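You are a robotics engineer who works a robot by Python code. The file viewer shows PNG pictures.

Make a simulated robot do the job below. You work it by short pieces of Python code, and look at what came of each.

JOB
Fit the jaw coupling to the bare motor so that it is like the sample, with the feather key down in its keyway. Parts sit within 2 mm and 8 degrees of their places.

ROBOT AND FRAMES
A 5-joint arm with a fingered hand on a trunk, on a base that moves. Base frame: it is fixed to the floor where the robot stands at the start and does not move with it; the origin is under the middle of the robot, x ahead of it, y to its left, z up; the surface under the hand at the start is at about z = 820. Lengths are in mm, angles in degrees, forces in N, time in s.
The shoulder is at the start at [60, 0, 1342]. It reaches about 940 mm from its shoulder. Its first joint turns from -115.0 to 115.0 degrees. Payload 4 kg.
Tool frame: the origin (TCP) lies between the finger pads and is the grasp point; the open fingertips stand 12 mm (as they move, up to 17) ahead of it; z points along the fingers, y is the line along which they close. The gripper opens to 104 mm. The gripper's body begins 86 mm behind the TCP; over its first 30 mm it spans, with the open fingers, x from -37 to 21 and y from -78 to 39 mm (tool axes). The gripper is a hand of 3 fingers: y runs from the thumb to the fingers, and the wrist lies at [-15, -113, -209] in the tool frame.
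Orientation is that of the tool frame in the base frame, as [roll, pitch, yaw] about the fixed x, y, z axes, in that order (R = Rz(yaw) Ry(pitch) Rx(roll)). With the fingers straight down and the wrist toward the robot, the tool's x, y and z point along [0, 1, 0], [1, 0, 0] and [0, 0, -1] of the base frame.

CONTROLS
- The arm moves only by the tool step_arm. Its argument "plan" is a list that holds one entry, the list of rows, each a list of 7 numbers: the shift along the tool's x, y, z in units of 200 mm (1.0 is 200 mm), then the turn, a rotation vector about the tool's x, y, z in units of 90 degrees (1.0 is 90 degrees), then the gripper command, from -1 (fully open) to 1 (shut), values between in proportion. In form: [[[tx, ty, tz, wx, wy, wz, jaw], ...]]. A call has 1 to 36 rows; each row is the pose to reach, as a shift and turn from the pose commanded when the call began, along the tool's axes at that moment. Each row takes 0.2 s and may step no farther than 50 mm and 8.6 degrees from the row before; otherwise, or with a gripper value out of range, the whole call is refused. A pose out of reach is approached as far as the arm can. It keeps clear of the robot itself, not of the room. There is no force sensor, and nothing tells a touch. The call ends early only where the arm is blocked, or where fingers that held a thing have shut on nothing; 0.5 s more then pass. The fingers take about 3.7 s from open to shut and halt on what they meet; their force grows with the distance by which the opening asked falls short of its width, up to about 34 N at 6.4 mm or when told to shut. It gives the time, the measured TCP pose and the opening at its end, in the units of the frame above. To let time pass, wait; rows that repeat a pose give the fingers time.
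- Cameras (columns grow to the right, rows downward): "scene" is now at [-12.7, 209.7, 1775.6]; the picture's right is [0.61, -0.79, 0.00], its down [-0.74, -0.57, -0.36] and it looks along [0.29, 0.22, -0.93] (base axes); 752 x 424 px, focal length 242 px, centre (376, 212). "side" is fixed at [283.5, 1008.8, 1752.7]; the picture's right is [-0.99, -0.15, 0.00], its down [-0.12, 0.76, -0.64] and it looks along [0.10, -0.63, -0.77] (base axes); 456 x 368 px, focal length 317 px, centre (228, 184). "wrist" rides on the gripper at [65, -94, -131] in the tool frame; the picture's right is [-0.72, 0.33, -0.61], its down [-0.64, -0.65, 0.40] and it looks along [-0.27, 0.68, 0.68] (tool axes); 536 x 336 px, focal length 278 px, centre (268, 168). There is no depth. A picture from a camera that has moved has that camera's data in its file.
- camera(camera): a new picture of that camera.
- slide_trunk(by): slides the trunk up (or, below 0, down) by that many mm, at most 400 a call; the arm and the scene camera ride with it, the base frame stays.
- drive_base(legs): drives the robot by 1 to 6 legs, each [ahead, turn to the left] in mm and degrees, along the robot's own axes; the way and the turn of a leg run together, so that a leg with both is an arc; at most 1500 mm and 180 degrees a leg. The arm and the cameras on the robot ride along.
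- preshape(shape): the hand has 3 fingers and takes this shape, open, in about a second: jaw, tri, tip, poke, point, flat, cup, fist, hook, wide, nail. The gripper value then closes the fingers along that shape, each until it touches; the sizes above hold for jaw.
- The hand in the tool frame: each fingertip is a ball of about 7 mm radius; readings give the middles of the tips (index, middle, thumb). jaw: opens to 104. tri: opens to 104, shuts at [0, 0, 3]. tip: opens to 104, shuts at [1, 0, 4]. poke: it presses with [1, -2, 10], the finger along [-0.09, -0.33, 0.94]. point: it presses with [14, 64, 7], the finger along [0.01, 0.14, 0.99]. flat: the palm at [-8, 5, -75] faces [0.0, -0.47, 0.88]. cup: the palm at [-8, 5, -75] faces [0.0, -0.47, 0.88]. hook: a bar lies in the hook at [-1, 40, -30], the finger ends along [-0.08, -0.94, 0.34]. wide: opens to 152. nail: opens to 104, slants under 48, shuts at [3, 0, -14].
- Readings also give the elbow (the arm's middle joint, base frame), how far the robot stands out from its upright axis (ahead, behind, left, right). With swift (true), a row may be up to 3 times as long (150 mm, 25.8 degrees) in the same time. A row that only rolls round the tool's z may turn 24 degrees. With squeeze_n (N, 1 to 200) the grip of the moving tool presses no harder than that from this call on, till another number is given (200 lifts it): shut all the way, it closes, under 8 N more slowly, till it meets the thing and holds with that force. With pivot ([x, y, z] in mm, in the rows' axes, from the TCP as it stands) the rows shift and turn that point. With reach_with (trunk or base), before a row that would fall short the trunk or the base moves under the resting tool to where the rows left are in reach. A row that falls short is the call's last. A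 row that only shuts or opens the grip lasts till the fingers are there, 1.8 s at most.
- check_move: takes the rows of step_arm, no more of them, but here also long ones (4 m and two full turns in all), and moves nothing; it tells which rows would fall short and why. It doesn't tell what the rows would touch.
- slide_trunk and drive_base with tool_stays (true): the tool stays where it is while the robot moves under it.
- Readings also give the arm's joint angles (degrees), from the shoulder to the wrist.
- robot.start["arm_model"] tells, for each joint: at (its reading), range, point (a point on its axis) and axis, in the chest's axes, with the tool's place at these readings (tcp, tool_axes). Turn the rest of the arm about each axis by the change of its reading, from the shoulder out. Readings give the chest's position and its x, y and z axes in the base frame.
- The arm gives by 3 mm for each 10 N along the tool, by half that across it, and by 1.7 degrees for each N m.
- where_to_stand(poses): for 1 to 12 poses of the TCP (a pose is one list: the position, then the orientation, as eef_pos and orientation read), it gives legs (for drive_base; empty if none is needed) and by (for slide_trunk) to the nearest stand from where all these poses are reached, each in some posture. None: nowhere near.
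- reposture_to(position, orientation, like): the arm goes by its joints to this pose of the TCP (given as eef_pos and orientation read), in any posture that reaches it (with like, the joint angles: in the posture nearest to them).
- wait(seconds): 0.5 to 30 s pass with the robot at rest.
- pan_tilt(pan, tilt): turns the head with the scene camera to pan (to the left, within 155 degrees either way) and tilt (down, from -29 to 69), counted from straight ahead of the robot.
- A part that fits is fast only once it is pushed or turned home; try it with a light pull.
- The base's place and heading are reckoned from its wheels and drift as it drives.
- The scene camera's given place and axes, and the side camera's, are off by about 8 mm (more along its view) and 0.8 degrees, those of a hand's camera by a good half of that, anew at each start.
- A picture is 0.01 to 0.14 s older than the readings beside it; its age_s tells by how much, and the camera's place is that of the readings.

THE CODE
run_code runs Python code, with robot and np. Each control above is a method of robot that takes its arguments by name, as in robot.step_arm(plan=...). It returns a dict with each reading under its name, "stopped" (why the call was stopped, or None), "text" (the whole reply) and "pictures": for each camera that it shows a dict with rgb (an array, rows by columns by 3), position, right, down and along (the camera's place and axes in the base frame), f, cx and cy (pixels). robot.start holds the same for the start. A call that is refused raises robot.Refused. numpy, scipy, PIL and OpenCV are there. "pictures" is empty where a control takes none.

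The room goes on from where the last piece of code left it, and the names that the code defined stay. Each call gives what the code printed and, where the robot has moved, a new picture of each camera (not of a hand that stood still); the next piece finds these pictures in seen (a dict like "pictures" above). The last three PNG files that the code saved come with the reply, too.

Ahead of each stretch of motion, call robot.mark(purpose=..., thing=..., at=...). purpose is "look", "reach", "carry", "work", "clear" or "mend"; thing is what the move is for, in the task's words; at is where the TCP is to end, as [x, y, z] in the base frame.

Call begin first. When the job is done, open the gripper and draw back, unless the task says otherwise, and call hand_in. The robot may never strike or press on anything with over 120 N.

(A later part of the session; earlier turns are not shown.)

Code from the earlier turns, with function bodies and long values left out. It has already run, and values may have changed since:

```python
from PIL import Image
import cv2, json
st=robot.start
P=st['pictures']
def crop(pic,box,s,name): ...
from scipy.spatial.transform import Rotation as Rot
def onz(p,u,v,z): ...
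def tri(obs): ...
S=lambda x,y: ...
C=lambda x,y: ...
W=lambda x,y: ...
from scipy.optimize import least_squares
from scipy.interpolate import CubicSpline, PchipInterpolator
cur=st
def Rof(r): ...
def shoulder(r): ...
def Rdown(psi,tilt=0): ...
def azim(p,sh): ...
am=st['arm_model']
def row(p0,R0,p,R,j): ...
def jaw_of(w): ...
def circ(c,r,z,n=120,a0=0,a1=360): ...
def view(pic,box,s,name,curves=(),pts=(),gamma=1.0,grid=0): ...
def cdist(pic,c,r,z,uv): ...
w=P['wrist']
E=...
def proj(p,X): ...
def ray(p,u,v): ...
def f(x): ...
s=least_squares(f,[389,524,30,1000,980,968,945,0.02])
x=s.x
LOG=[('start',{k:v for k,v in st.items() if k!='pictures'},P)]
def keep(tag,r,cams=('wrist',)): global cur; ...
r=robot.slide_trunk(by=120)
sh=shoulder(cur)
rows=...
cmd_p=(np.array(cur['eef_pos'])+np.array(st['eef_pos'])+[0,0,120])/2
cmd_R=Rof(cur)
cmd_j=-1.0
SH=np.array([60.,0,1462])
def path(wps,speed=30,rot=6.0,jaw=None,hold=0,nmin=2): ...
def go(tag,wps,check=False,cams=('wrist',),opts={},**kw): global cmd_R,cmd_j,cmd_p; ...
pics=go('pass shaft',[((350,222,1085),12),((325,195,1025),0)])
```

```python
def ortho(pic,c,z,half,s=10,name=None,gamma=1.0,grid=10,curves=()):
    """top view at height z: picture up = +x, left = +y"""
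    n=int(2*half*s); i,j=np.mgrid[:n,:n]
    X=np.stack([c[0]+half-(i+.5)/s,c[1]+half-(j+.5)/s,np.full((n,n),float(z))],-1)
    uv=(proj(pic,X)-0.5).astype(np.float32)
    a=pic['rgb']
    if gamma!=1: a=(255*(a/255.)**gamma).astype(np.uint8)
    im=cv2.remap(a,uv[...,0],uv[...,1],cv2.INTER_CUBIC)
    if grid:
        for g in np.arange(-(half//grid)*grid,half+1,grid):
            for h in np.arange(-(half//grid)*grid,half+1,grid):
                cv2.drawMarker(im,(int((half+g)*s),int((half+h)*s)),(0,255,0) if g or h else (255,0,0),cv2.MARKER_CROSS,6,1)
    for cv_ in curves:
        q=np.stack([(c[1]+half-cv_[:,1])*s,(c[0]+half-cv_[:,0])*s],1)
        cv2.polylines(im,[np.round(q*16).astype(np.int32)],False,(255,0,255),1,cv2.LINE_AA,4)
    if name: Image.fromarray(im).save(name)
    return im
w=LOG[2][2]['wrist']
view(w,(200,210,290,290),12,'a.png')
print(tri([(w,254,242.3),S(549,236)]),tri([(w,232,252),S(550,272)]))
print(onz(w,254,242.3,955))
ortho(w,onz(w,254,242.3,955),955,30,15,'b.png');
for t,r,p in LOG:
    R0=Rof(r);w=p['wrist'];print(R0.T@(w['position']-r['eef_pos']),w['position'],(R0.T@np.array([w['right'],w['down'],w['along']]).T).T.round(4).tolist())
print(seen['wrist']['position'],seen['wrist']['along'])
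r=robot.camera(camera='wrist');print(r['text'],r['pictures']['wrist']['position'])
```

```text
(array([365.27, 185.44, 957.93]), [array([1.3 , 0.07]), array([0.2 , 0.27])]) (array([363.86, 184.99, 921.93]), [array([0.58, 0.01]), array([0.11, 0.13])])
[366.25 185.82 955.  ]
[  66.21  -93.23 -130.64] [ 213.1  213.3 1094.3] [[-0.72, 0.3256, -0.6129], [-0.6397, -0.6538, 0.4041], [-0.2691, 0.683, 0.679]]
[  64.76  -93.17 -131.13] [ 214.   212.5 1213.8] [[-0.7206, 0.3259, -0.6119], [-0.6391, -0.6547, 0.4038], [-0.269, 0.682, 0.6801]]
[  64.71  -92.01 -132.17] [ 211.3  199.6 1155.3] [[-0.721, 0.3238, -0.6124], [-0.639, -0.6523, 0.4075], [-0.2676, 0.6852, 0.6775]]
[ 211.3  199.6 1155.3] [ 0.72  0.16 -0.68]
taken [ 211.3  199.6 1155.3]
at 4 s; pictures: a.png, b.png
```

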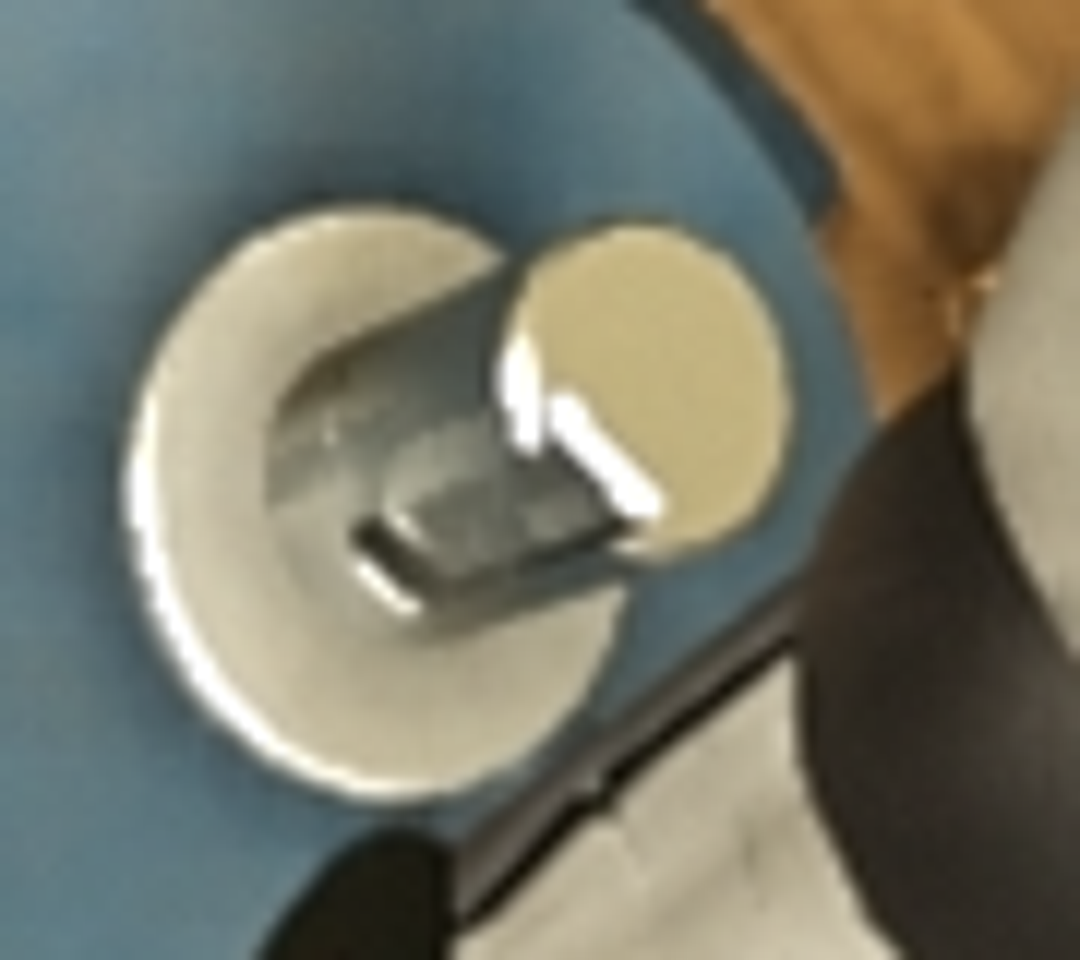

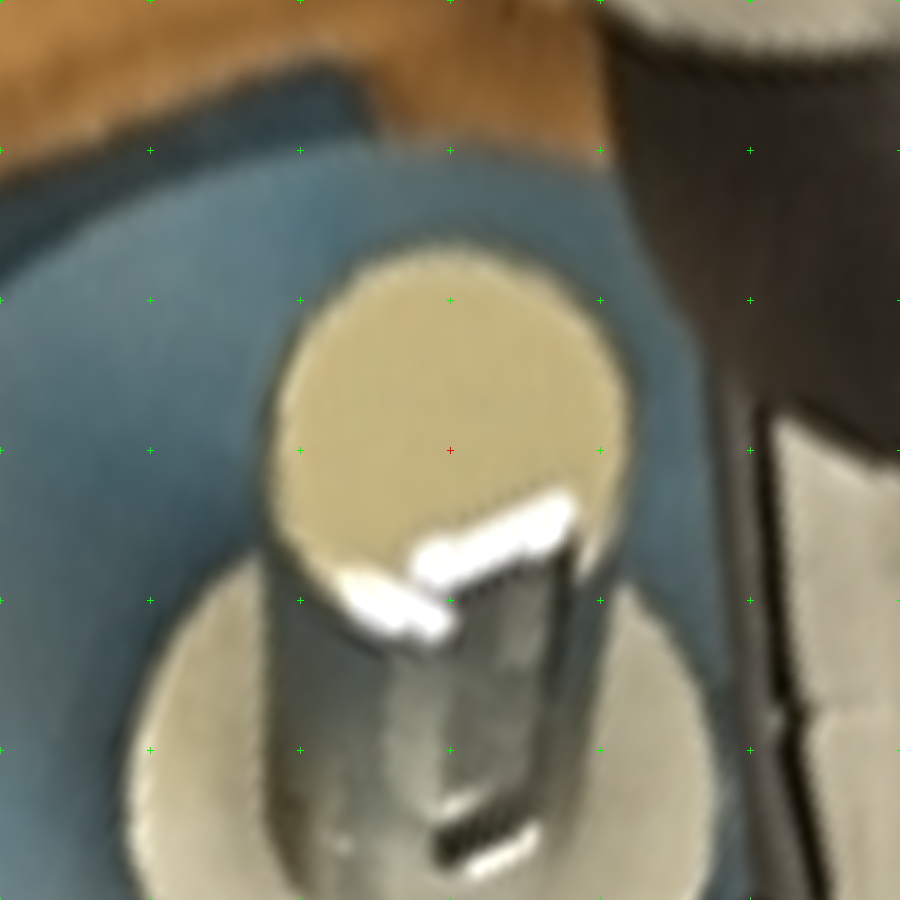

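```python
cmd_p=cmd_p+np.array([-0.5,0.8,-1.0])
SH=np.array([60.5,0.3,1460.5])
pics=go('over ring',[((255,215,970),0),((207,230,905),0)],jaw=jaw_of(76))
view(pics['wrist'],(0,0,536,336),3,'a.png');
```

```text
3 over ring t 5.8 pos [205.9, 230.1, 906.9] ori [-179.9, -0.1, 144.2] w 74.5 stopped None
   q [-54.3, 90.1, 0.0, 126.5, 0.0, -73.4, 0.1] chest [0.9, 0.6, 1459.7] base [1.6, -3.3, -0.1] tips [[5.7, 44.7, 3.2], [-11.0, 45.2, 4.1], [0.3, -45.8, 3.1]]
   rows 8 err [-1.1  0.1  1.9] [-0.02  0.14 -0.11]
at 6 s; pictures: scene, wrist, side, a.png
```

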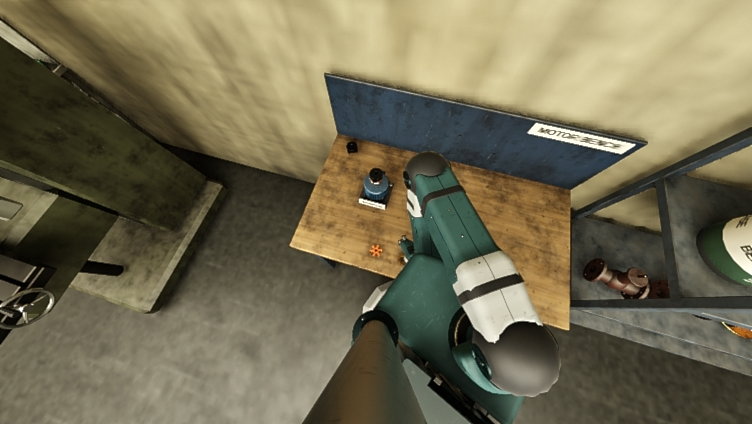

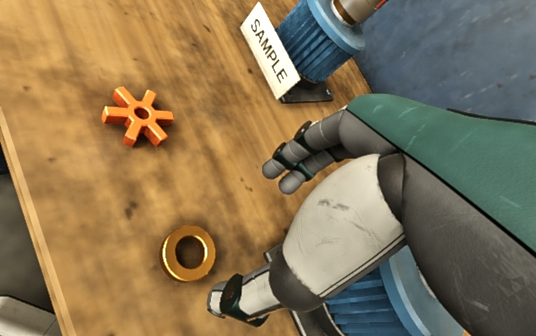

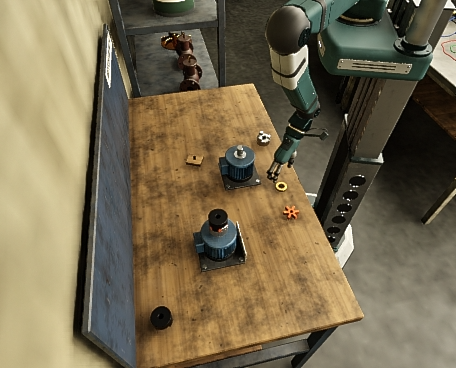

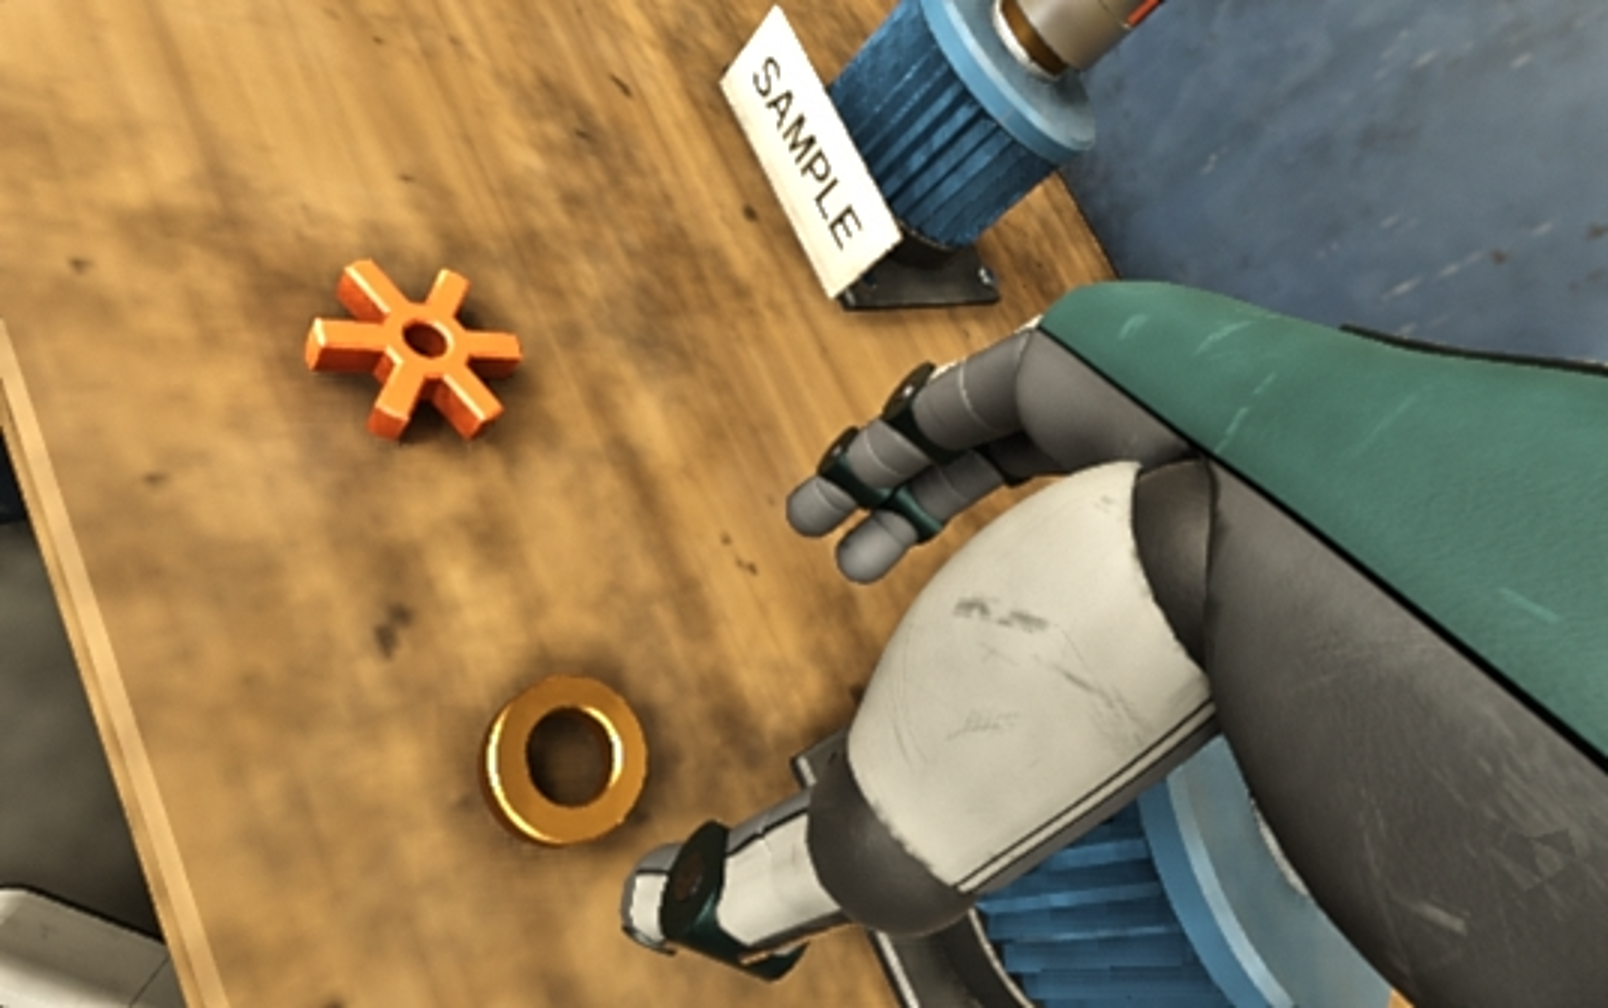

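```python
ims=[ortho(LOG[i][2]['wrist'],(400,350),820,280,1.3,grid=100) for i in range(4)]
Image.fromarray(np.vstack([np.hstack(ims[:2]),np.hstack(ims[2:])])).save('a.png')
def tips(r): return np.array(r['eef_pos'])+np.array(r['fingertips'])@Rof(r).T
Image.fromarray(np.hstack([view(LOG[i][2]['wrist'],(180,130,320,336),5,None,pts=tips(LOG[i][1])) for i in (2,3)])).save('b.png')
```

```text
at 6 s; pictures: a.png, b.png
```

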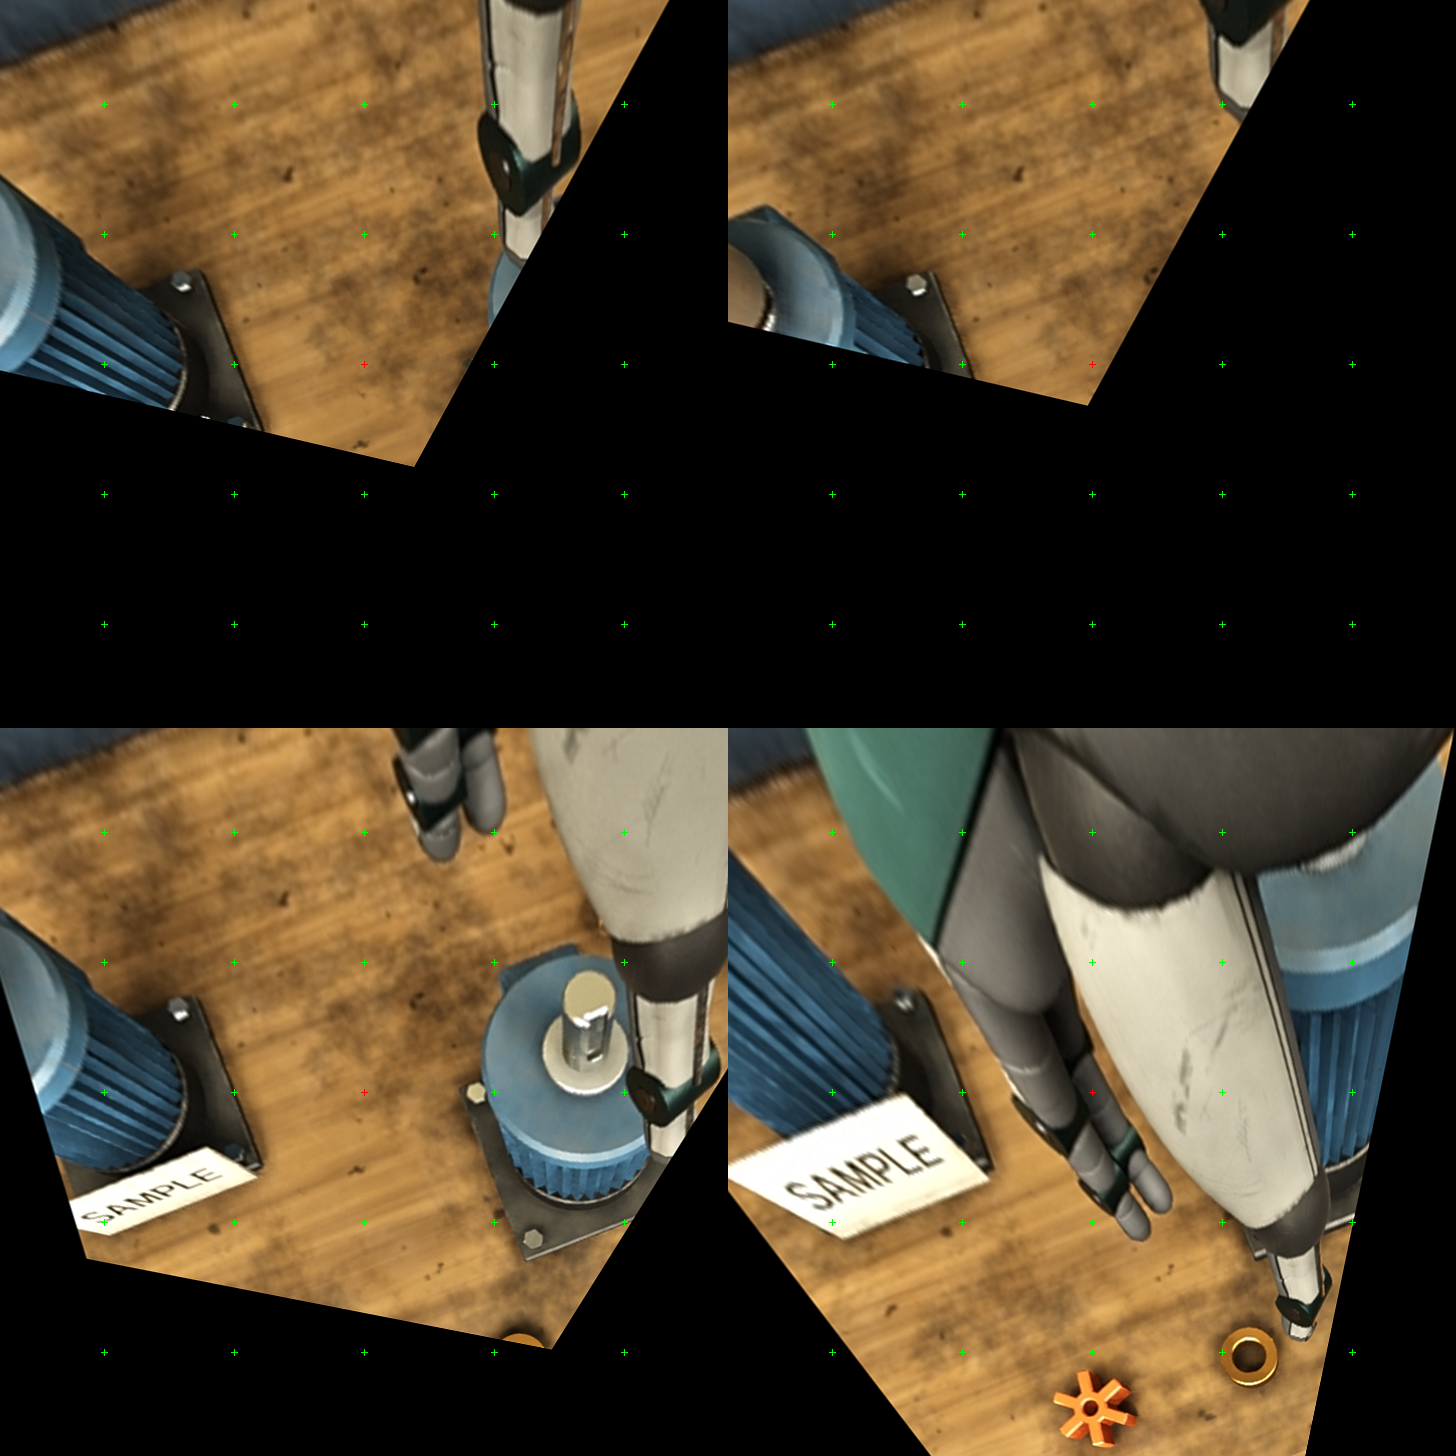

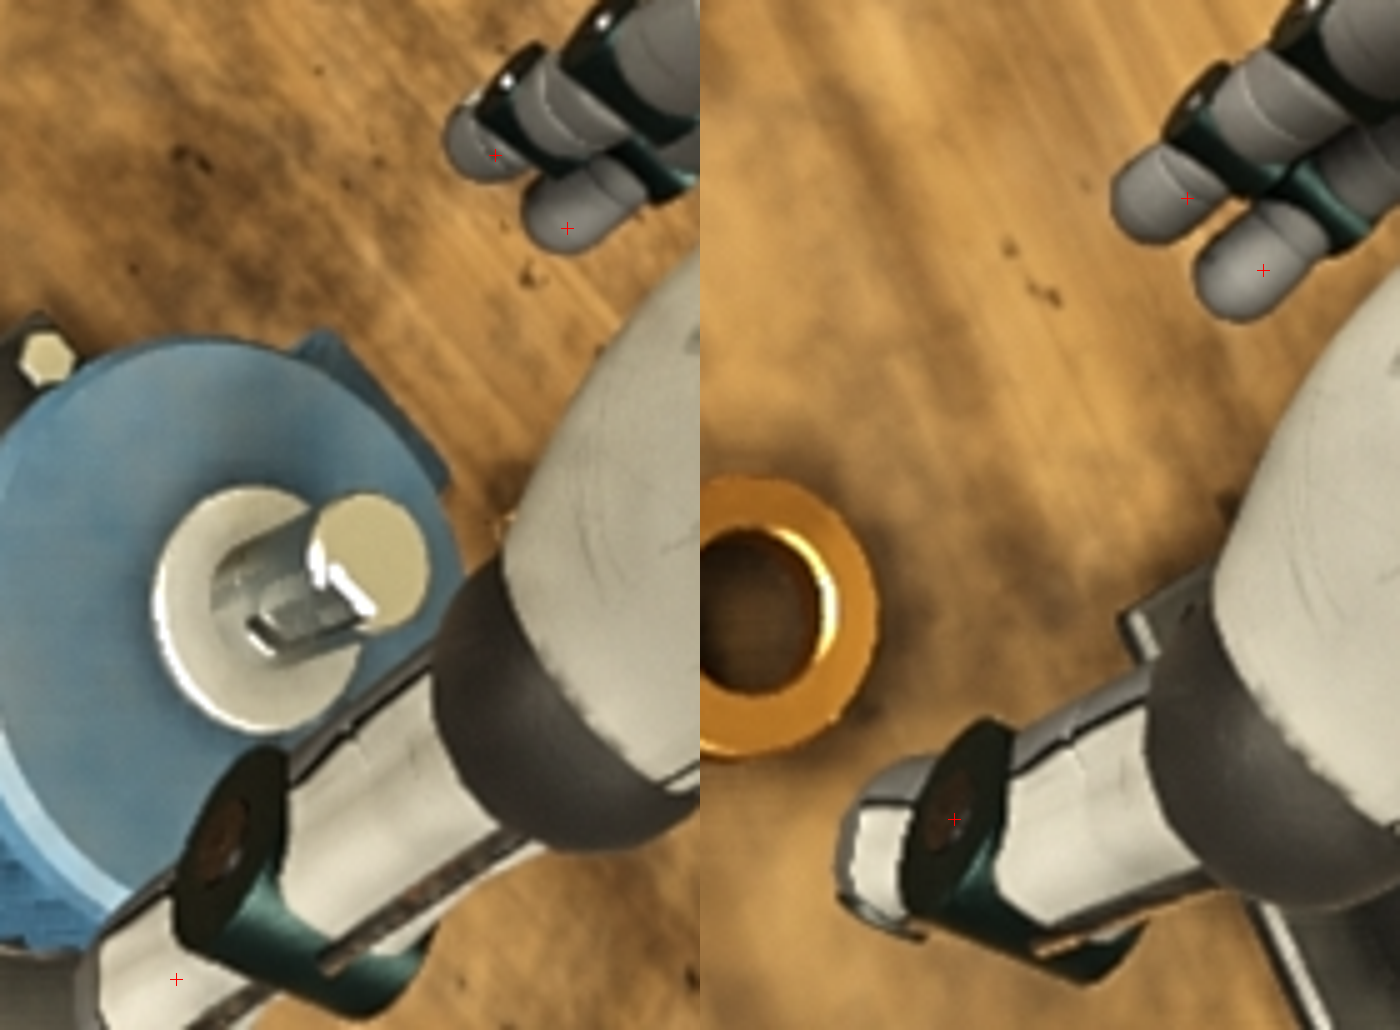

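```python
import scipy.sparse as sp
def camR(p): 
    M=np.array([p['right'],p['down'],p['along']]).T; U,_,Vt=np.linalg.svd(M); return U@Vt
def fk(r):
    q=np.array(r['joint angles'])-am['at']; p=np.array(am['tcp']);R=np.array(am['tool_axes']).T
    for i in (6,5,3,1,0):
        a=np.array(am['axis'][i]);a=a/np.linalg.norm(a);Q=Rot.from_rotvec(a*q[i],degrees=True).as_matrix();o=np.array(am['point'][i])
        p=o+Q@(p-o);R=Q@R
    A=np.array(r['chest axes']).T
    return np.array(r['chest position'])+A@p,A@R
for t,r,p in LOG: 
    a,b=fk(r);print(t,a-r['eef_pos'],Rot.from_matrix(b@Rof(r).T).as_rotvec(degrees=True))
def nominal():
    ts=[Rof(r).T@(p['wrist']['position']-r['eef_pos']) for _,r,p in LOG if 'wrist' in p]
    Rs=Rot.from_matrix([Rof(r).T@camR(p['wrist']) for _,r,p in LOG if 'wrist' in p])
    t=np.clip(np.mean(ts,0),np.array([65,-94,-131])-.4,np.array([65,-94,-131])+.4)
    return t,Rs.mean().as_matrix()
def toolmeas(i):
    _,r,p=LOG[i]; R2=camR(p['wrist'])@NR.T; R=Rot.from_matrix([Rof(r),R2]).mean().as_matrix()
    return (np.array(r['eef_pos'])+p['wrist']['position']-R@NT)/2,R
NT,NR=nominal()
CAL=np.array([0,0,0,0,0,0,1,0,820.,0,0]) # dt, dr, fscale, k, table z, dcx, dcy
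POSE={}
def tool(i): return POSE.get(i) or toolmeas(i)
def mkcam(p,R,cal=None,rgb=None):
    cal=CAL if cal is None else cal
    M=R@NR@Rot.from_rotvec(cal[3:6],degrees=True).as_matrix()
    return dict(position=p+R@(NT+cal[:3]),right=M[:,0],down=M[:,1],along=M[:,2],f=278.4*cal[6],k=cal[7],cx=268+cal[9],cy=168+cal[10],rgb=rgb)
def cam(i): return mkcam(*tool(i),rgb=LOG[i][2]['wrist']['rgb'])
def back(p,uv,z):
    uv=np.asarray(uv,float);x=(uv[...,0]-p['cx'])/p['f'];y=(uv[...,1]-p['cy'])/p['f'];g=1+p.get('k',0.)*(x*x+y*y)
    d=p['along']+p['right']*(x*g)[...,None]+p['down']*(y*g)[...,None]
    return p['position']+d*((z-p['position'][2])/d[...,2])[...,None]
def woodmask(rgb):
    h=cv2.cvtColor(cv2.GaussianBlur(rgb,(0,0),1),cv2.COLOR_RGB2HSV)
    m=((h[...,0]>=12)&(h[...,0]<=22)&(h[...,1]>110)&(h[...,1]<190)&(h[...,2]>50)).astype(np.uint8)
    m=cv2.morphologyEx(m,cv2.MORPH_CLOSE,np.ones((5,5),np.uint8));m=cv2.erode(m,np.ones((5,5),np.uint8),borderValue=0)
    return np.repeat(m[...,None]*255,3,2)
GC=(380,300);GH=600;GS=1.0
def prep(i):
    c=cam(i);im=ortho(c,GC,CAL[8],GH,GS,grid=0);m=ortho(dict(c,rgb=woodmask(c['rgb'])),GC,CAL[8],GH,GS,grid=0)[...,0]>250
    n=im.shape[0];a,b=np.mgrid[:n,:n];X=np.stack([GC[0]+GH-(a+.5)/GS,GC[1]+GH-(b+.5)/GS,np.full((n,n),CAL[8])],-1)-c['position']
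    D=np.linalg.norm(X,axis=-1); m&=(X@c['along']>0.5*D)&(D<650)&(-X[...,2]>0.4*D)
    g=np.log(im.astype(np.float32).mean(-1)+10);g=cv2.GaussianBlur(g,(0,0),1.0)-cv2.GaussianBlur(g,(0,0),5)
    return g,cv2.erode(m.astype(np.uint8),np.ones((7,7),np.uint8)),c
def match(A,B,h=14,sr=8,step=16,thr=0.75):
    ga,ma,ca=A;gb,mb,cb=B
    ok=cv2.erode(ma&mb,np.ones((2*h+1,2*h+1),np.uint8),borderValue=0);out=[]
    n=len(ga)
    for a in range(h+sr,n-h-sr-1,step):
        for b in range(h+sr,n-h-sr-1,step):
            if not ok[a,b]: continue
            R=cv2.matchTemplate(gb[a-h-sr:a+h+sr+1,b-h-sr:b+h+sr+1],ga[a-h:a+h+1,b-h:b+h+1],cv2.TM_CCOEFF_NORMED)
            y,x=np.unravel_index(R.argmax(),R.shape)
            if R[y,x]<thr or min(y,x)==0 or max(y,x)==2*sr: continue
            g=np.array([R[y+1,x]-R[y-1,x],R[y,x+1]-R[y,x-1]])/2;xy=(R[y+1,x+1]+R[y-1,x-1]-R[y+1,x-1]-R[y-1,x+1])/4
            H=np.array([[R[y+1,x]+R[y-1,x]-2*R[y,x],xy],[xy,R[y,x+1]+R[y,x-1]-2*R[y,x]]])
            if np.linalg.eigvalsh(-H)[0]<0.04: continue
            d=-np.linalg.solve(H,g)+[y-sr,x-sr]
            X=lambda a,b:np.array([GC[0]+GH-(a+.5)/GS,GC[1]+GH-(b+.5)/GS,CAL[8]])
            out.append(np.r_[proj(ca,X(a,b)),proj(cb,X(a+d[0],b+d[1]))])
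    return np.array(out)
MATCH={};PREP={}
def addviews(ids,sr=8,maxn=60):
    for i in ids: PREP[i]=prep(i)
    for i in ids:
        for j in PREP:
            if j<i or (j>i and j not in ids):
                a,b=min(i,j),max(i,j);m=match(PREP[a],PREP[b],sr=sr)
                if len(m)>maxn: m=m[np.linspace(0,len(m)-1,maxn).astype(int)]
                if len(m)>=3: MATCH[a,b]=m
                else: MATCH.pop((a,b),None)
    print({k:len(v) for k,v in MATCH.items() if k[0] in ids or k[1] in ids})
TIPS=[(LOG[2][1]['fingertips'][0],(180+486/5,130+141/5)),(LOG[2][1]['fingertips'][1],(180+564/5,130+211/5)),
      (LOG[3][1]['fingertips'][0],(180+456/5,130+199/5)),(LOG[3][1]['fingertips'][1],(180+540/5,130+277/5))]
STN={}  # view -> base station
SOFF={0:np.zeros(3)}
SPIV={0:np.zeros(3)}
def stn_apply(s,o,p,R):
    Q=Rot.from_euler('z',o[2],degrees=True).as_matrix();return SPIV[s]+Q@(p-SPIV[s])+[o[0],o[1],0],Q@R
def ba(sf=0.01,sk=0.05,sc=1.0):
    global CAL
    ids=sorted(PREP);meas={i:toolmeas(i) for i in ids};ss=[s for s in SOFF if s]
    c0=np.array([0,0,0,0,0,0,1,0,820.,0,0]);sg=np.array([3,3,3,.4,.4,.4,sf,sk,4,sc,sc])
    ps=np.array([.65,.65,.65,.1,.1,.1])
    def unpack(x):
        cal=c0+x[:11]*sg;so={0:np.zeros(3)};so.update({s:x[11+3*n:14+3*n]*[20,20,2] for n,s in enumerate(ss)});o=11+3*len(ss);po={}
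        for n,i in enumerate(ids):
            d=x[o+6*n:o+6*n+6]*ps;s=STN.get(i,0)
            po[i]=stn_apply(s,so[s],meas[i][0]+d[:3],Rot.from_rotvec(d[3:],degrees=True).as_matrix()@meas[i][1])
        return cal,po,so
    def rob(e): 
        n=np.linalg.norm(e,axis=1,keepdims=True)+1e-9;return (e/n*np.sqrt(4*np.log1p(n**2/4))).ravel()
    def f(x,parts=False):
        cal,po,so=unpack(x);cs={i:mkcam(*po[i],cal) for i in ids}
        e=np.vstack([proj(cs[j],back(cs[i],m[:,:2],cal[8]))-m[:,2:] for (i,j),m in MATCH.items()])
        ct=mkcam(np.zeros(3),np.eye(3),cal);et=proj(ct,np.array([t[0] for t in TIPS]))-np.array([t[1] for t in TIPS])
        if parts: return e,et
        return np.r_[x,rob(e/0.35),(et/1.5).ravel()]
    x0=np.zeros(11+3*len(ss)+6*len(ids));x0[:11]=(CAL-c0)/sg
    for n,s in enumerate(ss): x0[11+3*n:14+3*n]=SOFF[s]/[20,20,2]
    s=least_squares(f,x0,max_nfev=25);CAL,po,so=unpack(s.x);POSE.update(po);SOFF.update(so)
    sd=np.sqrt(np.diag(np.linalg.inv(s.jac.T@s.jac)))[:11]*sg
    e,et=f(s.x,True);print('cal',CAL.round(3).tolist(),'\nsd',sd.round(3).tolist(),'\nmed err',np.median(np.linalg.norm(e,axis=1)),'tips',et.round(1).tolist(),SOFF)
    print('last pose corr',(s.x[11+3*len(ss):].reshape(-1,6)*ps)[-4:])
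addviews([0,1,2,3]);ba();addviews([0,1,2,3]);ba()
```

```text
start [ 0.43  1.61 -0.09] [ 0.06  0.06 -0.08]
trunk [ 1.21  0.92 -0.94] [-0.    0.14 -0.08]
pass shaft [ 0.85 -0.49  0.08] [ 0.03  0.03 -0.02]
over ring [ 0.71 -1.14 -1.68] [-0.11  0.01  0.02]
{(0, 1): 60, (0, 2): 60, (1, 2): 60, (2, 3): 24}
cal [-2.202, 1.883, 0.531, 0.165, 0.244, 0.472, 1.0, -0.001, 820.662, -0.052, -1.037] 
sd [1.011, 1.28, 1.463, 0.159, 0.187, 0.122, 0.004, 0.003, 1.841, 0.804, 0.745] 
med err 0.04130556548387871 tips [[0.6, -0.3], [-0.5, 0.3], [1.0, 0.2], [-0.0, -1.0]] {0: array([0., 0., 0.])}
last pose corr [[ 0.35  0.18 -0.13  0.01  0.01 -0.02]
 [-0.07  0.33 -0.03  0.02  0.01  0.01]
 [-0.28 -0.56  0.09 -0.01 -0.    0.02]
 [ 0.01  0.05  0.06  0.01 -0.01 -0.01]]
{(0, 1): 60, (0, 2): 60, (1, 2): 60, (2, 3): 24}
cal [-2.262, 1.987, 0.537, 0.144, 0.238, 0.458, 0.999, -0.001, 820.641, 0.029, -0.986] 
sd [1.017, 1.277, 1.451, 0.159, 0.186, 0.122, 0.004, 0.003, 1.844, 0.807, 0.75] 
med err 0.049989790110719634 tips [[0.6, -0.3], [-0.5, 0.3], [1.0, 0.2], [-0.0, -1.0]] {0: array([0., 0., 0.])}
last pose corr [[ 0.31  0.15 -0.09  0.02  0.01 -0.02]
 [-0.03  0.39 -0.07  0.02 -0.    0.01]
 [-0.3  -0.58  0.12 -0.01 -0.    0.01]
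 [ 0.01  0.04  0.02  0.01 -0.    0.  ]]
at 6 s; pictures: none, as the robot has not moved
```

```python
ba(sf=1e-4,sk=1e-5,sc=0.4);CAL[7]=0
c3=cam(3);c2=cam(2)
print(back(c3,(191,252),830),back(c3,(141.5,113),834),back(c2,(232,252),922))
view(c3,(150,215,230,295),12,'a.png')
Image.fromarray(np.hstack([ortho(c3,back(c3,(191,252),830),830,35,10),ortho(c3,back(c3,(141.5,113),834),834,35,10)])).save('b.png')
view(c3,(310,0,400,60),12,'c.png');
```

```text
cal [-2.551, 1.765, 1.069, 0.13, 0.28, 0.477, 1.0, -0.0, 820.501, 0.034, -0.263] 
sd [0.904, 1.147, 1.096, 0.156, 0.154, 0.121, 0.0, 0.0, 1.796, 0.38, 0.374] 
med err 0.04926557782742384 tips [[0.7, -0.4], [-0.4, 0.3], [1.1, 0.1], [0.1, -1.1]] {0: array([0., 0., 0.])}
last pose corr [[ 0.43  0.3  -0.12  0.    0.04 -0.02]
 [ 0.05  0.43 -0.11  0.01  0.    0.01]
 [-0.52 -0.71  0.19  0.01 -0.03  0.01]
 [ 0.05 -0.02  0.03  0.01 -0.01  0.  ]]
[196.13 228.46 830.  ] [157.45 342.88 834.  ] [364.61 183.25 922.  ]
at 6 s; pictures: a.png, b.png, c.png
```

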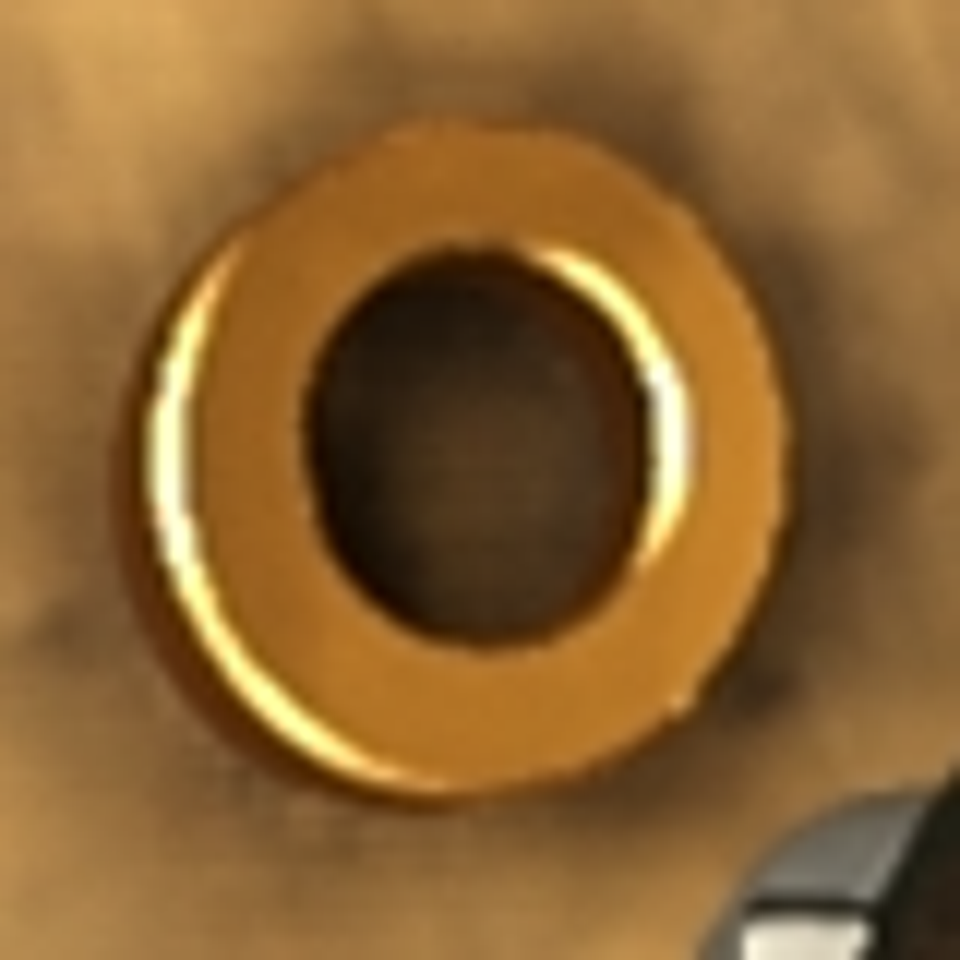

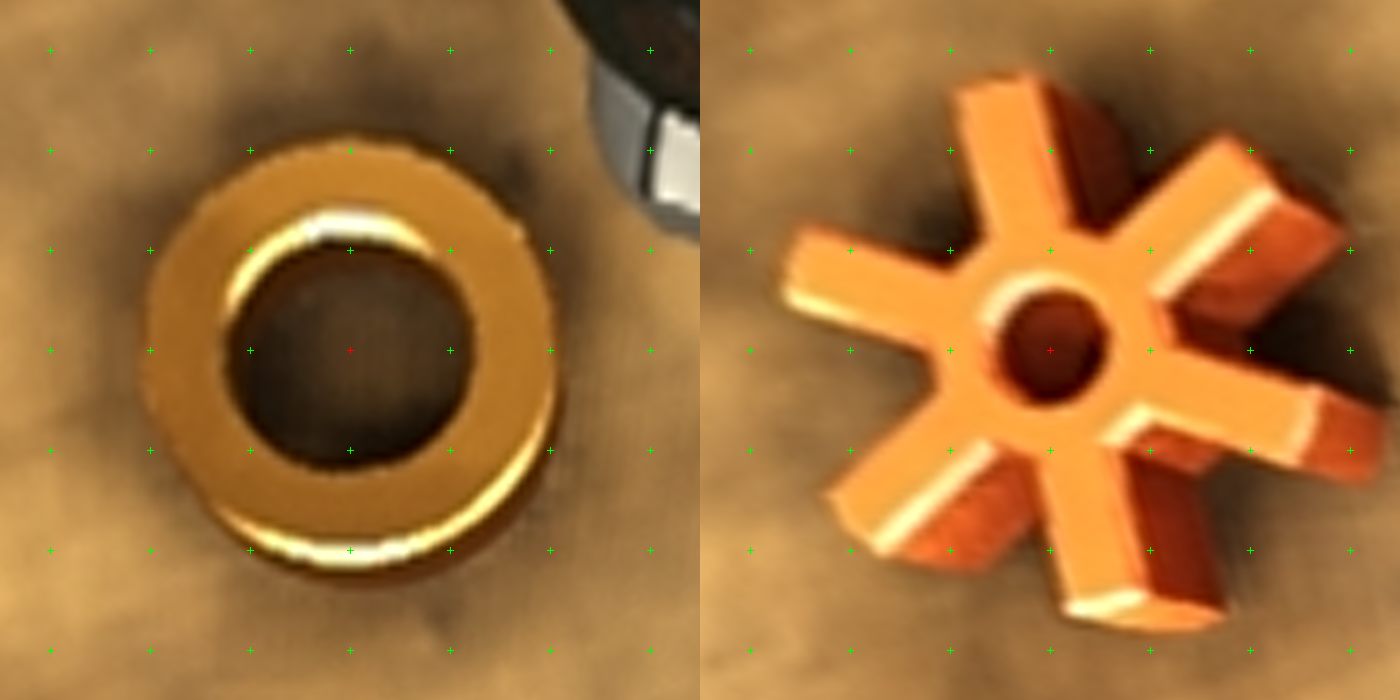

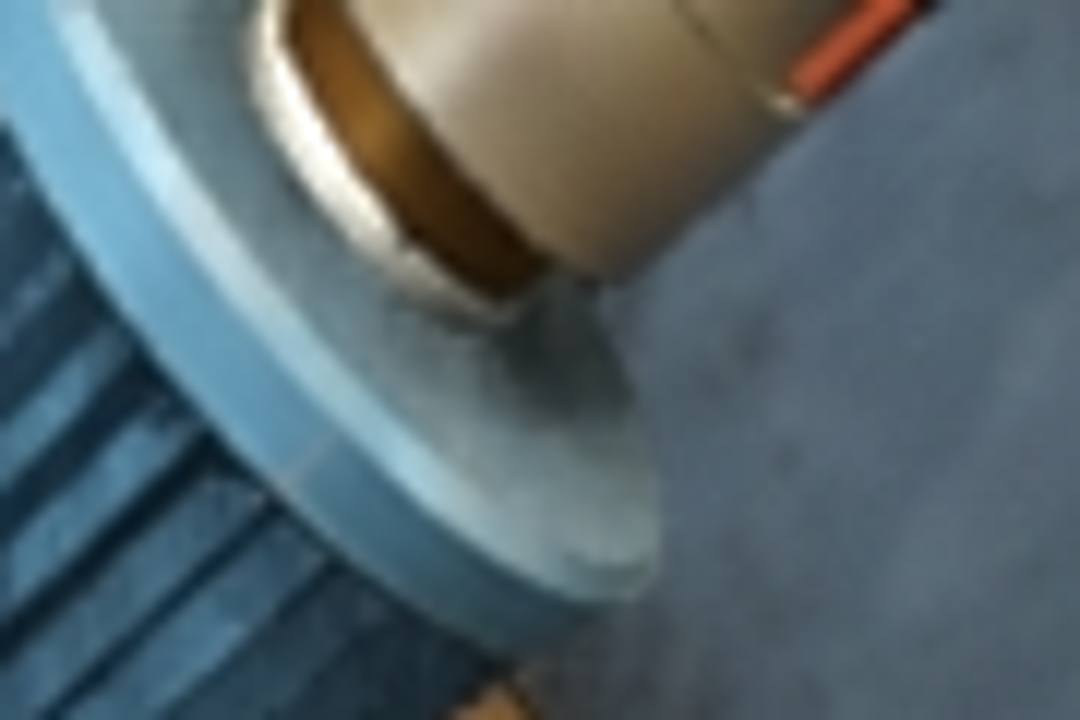

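```python
def est(i):
    a,R=toolmeas(i);b,_=fk(LOG[i][1]);return (2*a+b-FKB)/3
FKB=np.mean([fk(LOG[i][1])[0]-toolmeas(i)[0] for i in range(len(LOG))],0);print(FKB)
for i in (2,3): print(est(i),tool(i)[0],LOG[i][1]['cmd'][0])
def tcp_for(c,off,tilt=0):
    p=np.array(c,float)
    for _ in range(5): p=np.array(c)-Rdown(azim(p,SH),tilt)@off
    return p
g=tcp_for([196.3,228.5,831.3],np.array([-1.5,0,0]));print(g)
robot.mark(purpose='reach',thing='spacer ring',at=g.round(1).tolist())
pics=go('at ring',[(g+[1,0,30],0),(g,0)],jaw=jaw_of(58),speed=18)
print(est(4))
view(cam(4),(160,130,360,330),5,'a.png',[circ((196.3,228.5),21,830),circ((196.3,228.5),21,820.5)]);
```

```text
[ 0.62  0.15 -0.7 ]
[ 324.16  197.37 1023.6 ] [ 323.85  196.96 1023.74] [ 325.  195. 1025.]
[205.71 229.5  906.2 ] [205.62 229.82 906.37] [207. 230. 905.]
[195.05 229.33 831.3 ]
4 at ring t 7.5 pos [195.8, 231.8, 839.6] ori [178.6, -0.3, 146.0] w 56.0 stopped None
   q [-56.4, 101.5, 0.0, 114.0, 0.0, -73.8, 0.5] chest [-1.3, -0.5, 1461.6] base [1.6, -3.3, -0.1] tips [[5.1, 34.5, 3.0], [-11.2, 36.2, 3.8], [-0.1, -37.2, 3.2]]
   rows 6 err [0.75 2.47 8.3 ] [ 1.33 -0.53 -0.33]
[195.16 231.11 840.34]
at 7 s; pictures: scene, wrist, side, a.png
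```

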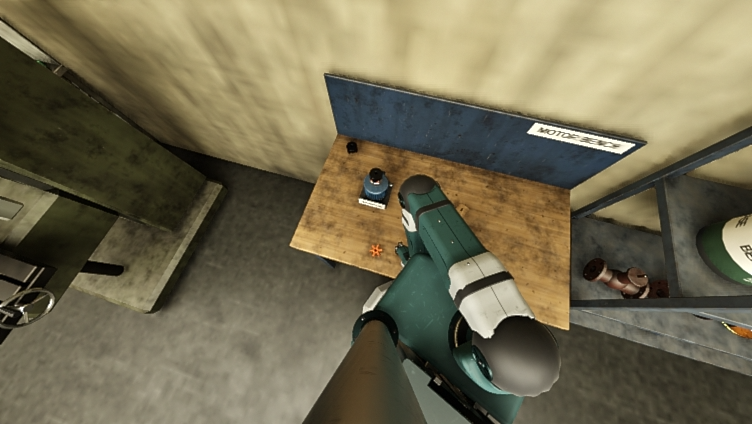

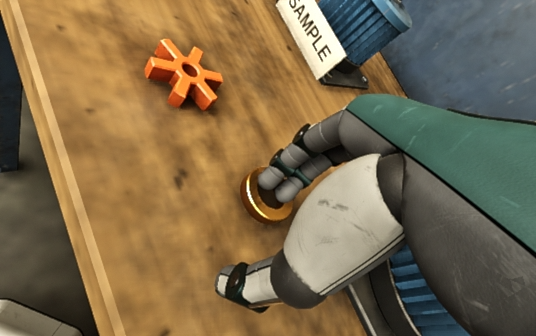

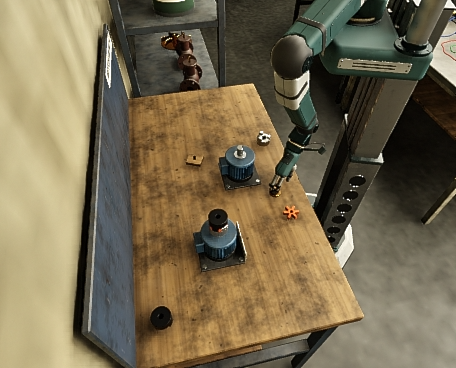

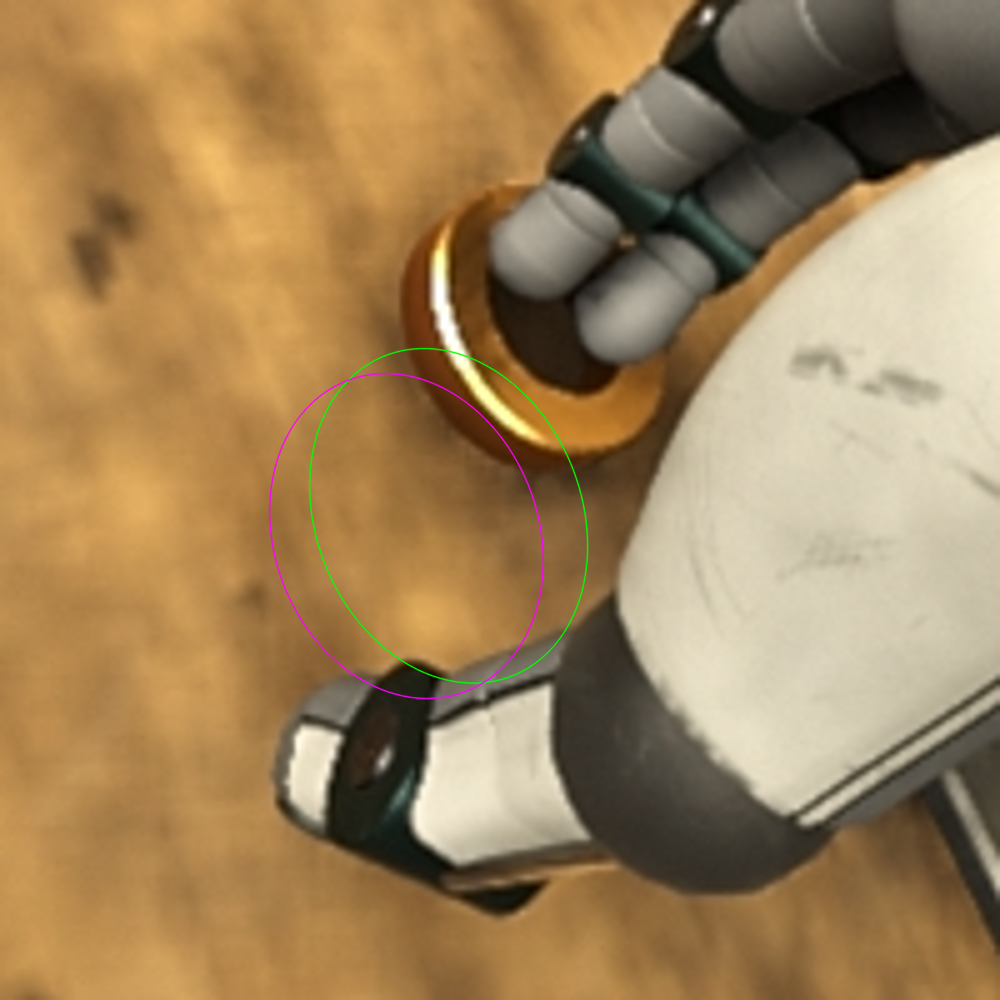

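```python
addviews([4]);ba(sf=1e-4,sk=1e-5,sc=0.4);CAL[7]=0
c4=cam(4);c3=cam(3)
Image.fromarray(np.hstack([ortho(c3,(200,280),830,100,3.5,grid=20),ortho(c4,(200,280),830,100,3.5,grid=20)])).save('a.png')
top=np.array([(450,225),(437,280),(450,345),(490,405),(540,443),(590,453),(640,430),(663,385),(480,196),(510,186)])/5+[160,130]
bot=np.array([(403,290),(410,345),(445,410),(490,452),(415,250)])/5+[160,130]
def f(x): return np.r_[cdist(c4,x[:2],x[2],x[3],top),cdist(c4,x[:2],x[2],CAL[8],bot)]
s=least_squares(f,[215,258,21,830]);print(s.x,s.fun)
print(tips(cur))
ortho(c4,s.x[:2],s.x[3],35,12,'b.png',curves=[circ(s.x[:2],21,0)]);
```

```text
{(2, 4): 8, (3, 4): 60}
cal [-2.6, 1.881, 1.251, 0.148, 0.299, 0.458, 1.0, -0.0, 820.292, 0.038, -0.278] 
sd [0.865, 1.126, 1.065, 0.141, 0.134, 0.105, 0.0, 0.0, 1.509, 0.375, 0.372] 
med err 0.05332246607203975 tips [[0.6, -0.4], [-0.4, 0.3], [1.0, 0.1], [0.0, -1.0]] {0: array([0., 0., 0.])}
last pose corr [[ 0.    0.43 -0.11  0.01 -0.    0.02]
 [-0.43 -0.74  0.22  0.01 -0.03  0.01]
 [ 0.29 -0.17 -0.17  0.02 -0.02  0.02]
 [-0.33  0.22  0.21 -0.01  0.01 -0.04]]
[219.75 258.03  20.77 828.42] [ 0.14 -0.08 -0.33 -0.   -0.01  0.2   0.04 -0.46  0.43  0.08 -0.41 -0.13  0.32  0.25 -0.19]
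[[210.89 263.31 837.47]
 [225.36 255.62 836.63]
 [175.11 200.99 835.49]]
at 7 s; pictures: a.png, b.png
```

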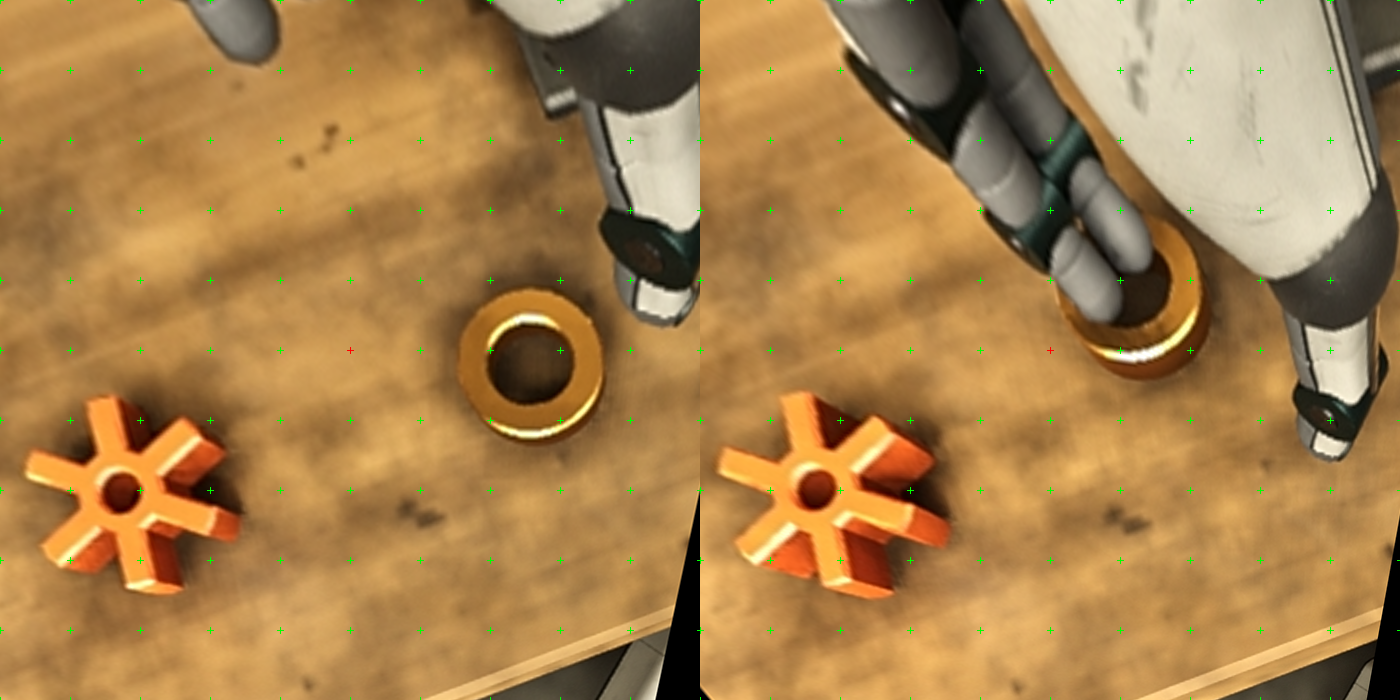

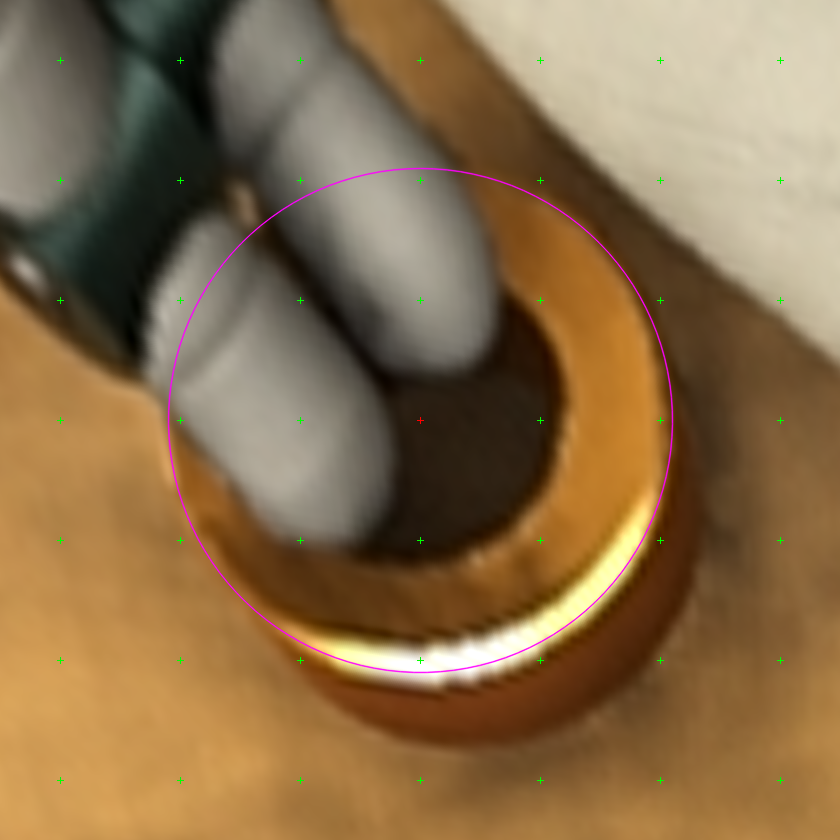

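```python
g=tcp_for([219.8,258.0,831.0],np.array([-1.5,0,0]));print(g)
robot.mark(purpose='mend',thing='spacer ring',at=g.round(1).tolist())
pics=go('over ring 2',[(cmd_p+[0.5,0.5,20],0),((cmd_p+g)/2+[0,0,25],0),(g+[0,0,20],0)],speed=16)
print(est(5))
view(cam(5),(160,130,360,330),5,'a.png',[circ((219.8,258),21,829),circ((219.8,258),21,820.3)]);
```

```text
[218.56 258.84 831.  ]
5 over ring 2 t 8.9 pos [218.1, 260.6, 855.2] ori [-179.8, -0.1, 145.6] w 57.5 stopped None
   q [-55.8, 95.6, 0.0, 113.9, 0.0, -66.4, 0.2] chest [0.9, -0.8, 1460.2] base [1.6, -3.3, -0.1] tips [[6.2, 36.4, 4.4], [-11.2, 36.2, 3.8], [-0.1, -37.2, 3.2]]
   rows 5 err [-0.46  1.76  4.2 ] [-0.11  0.2  -0.12]
[218.51 259.88 855.09]
at 9 s; pictures: scene, wrist, side, a.png
```

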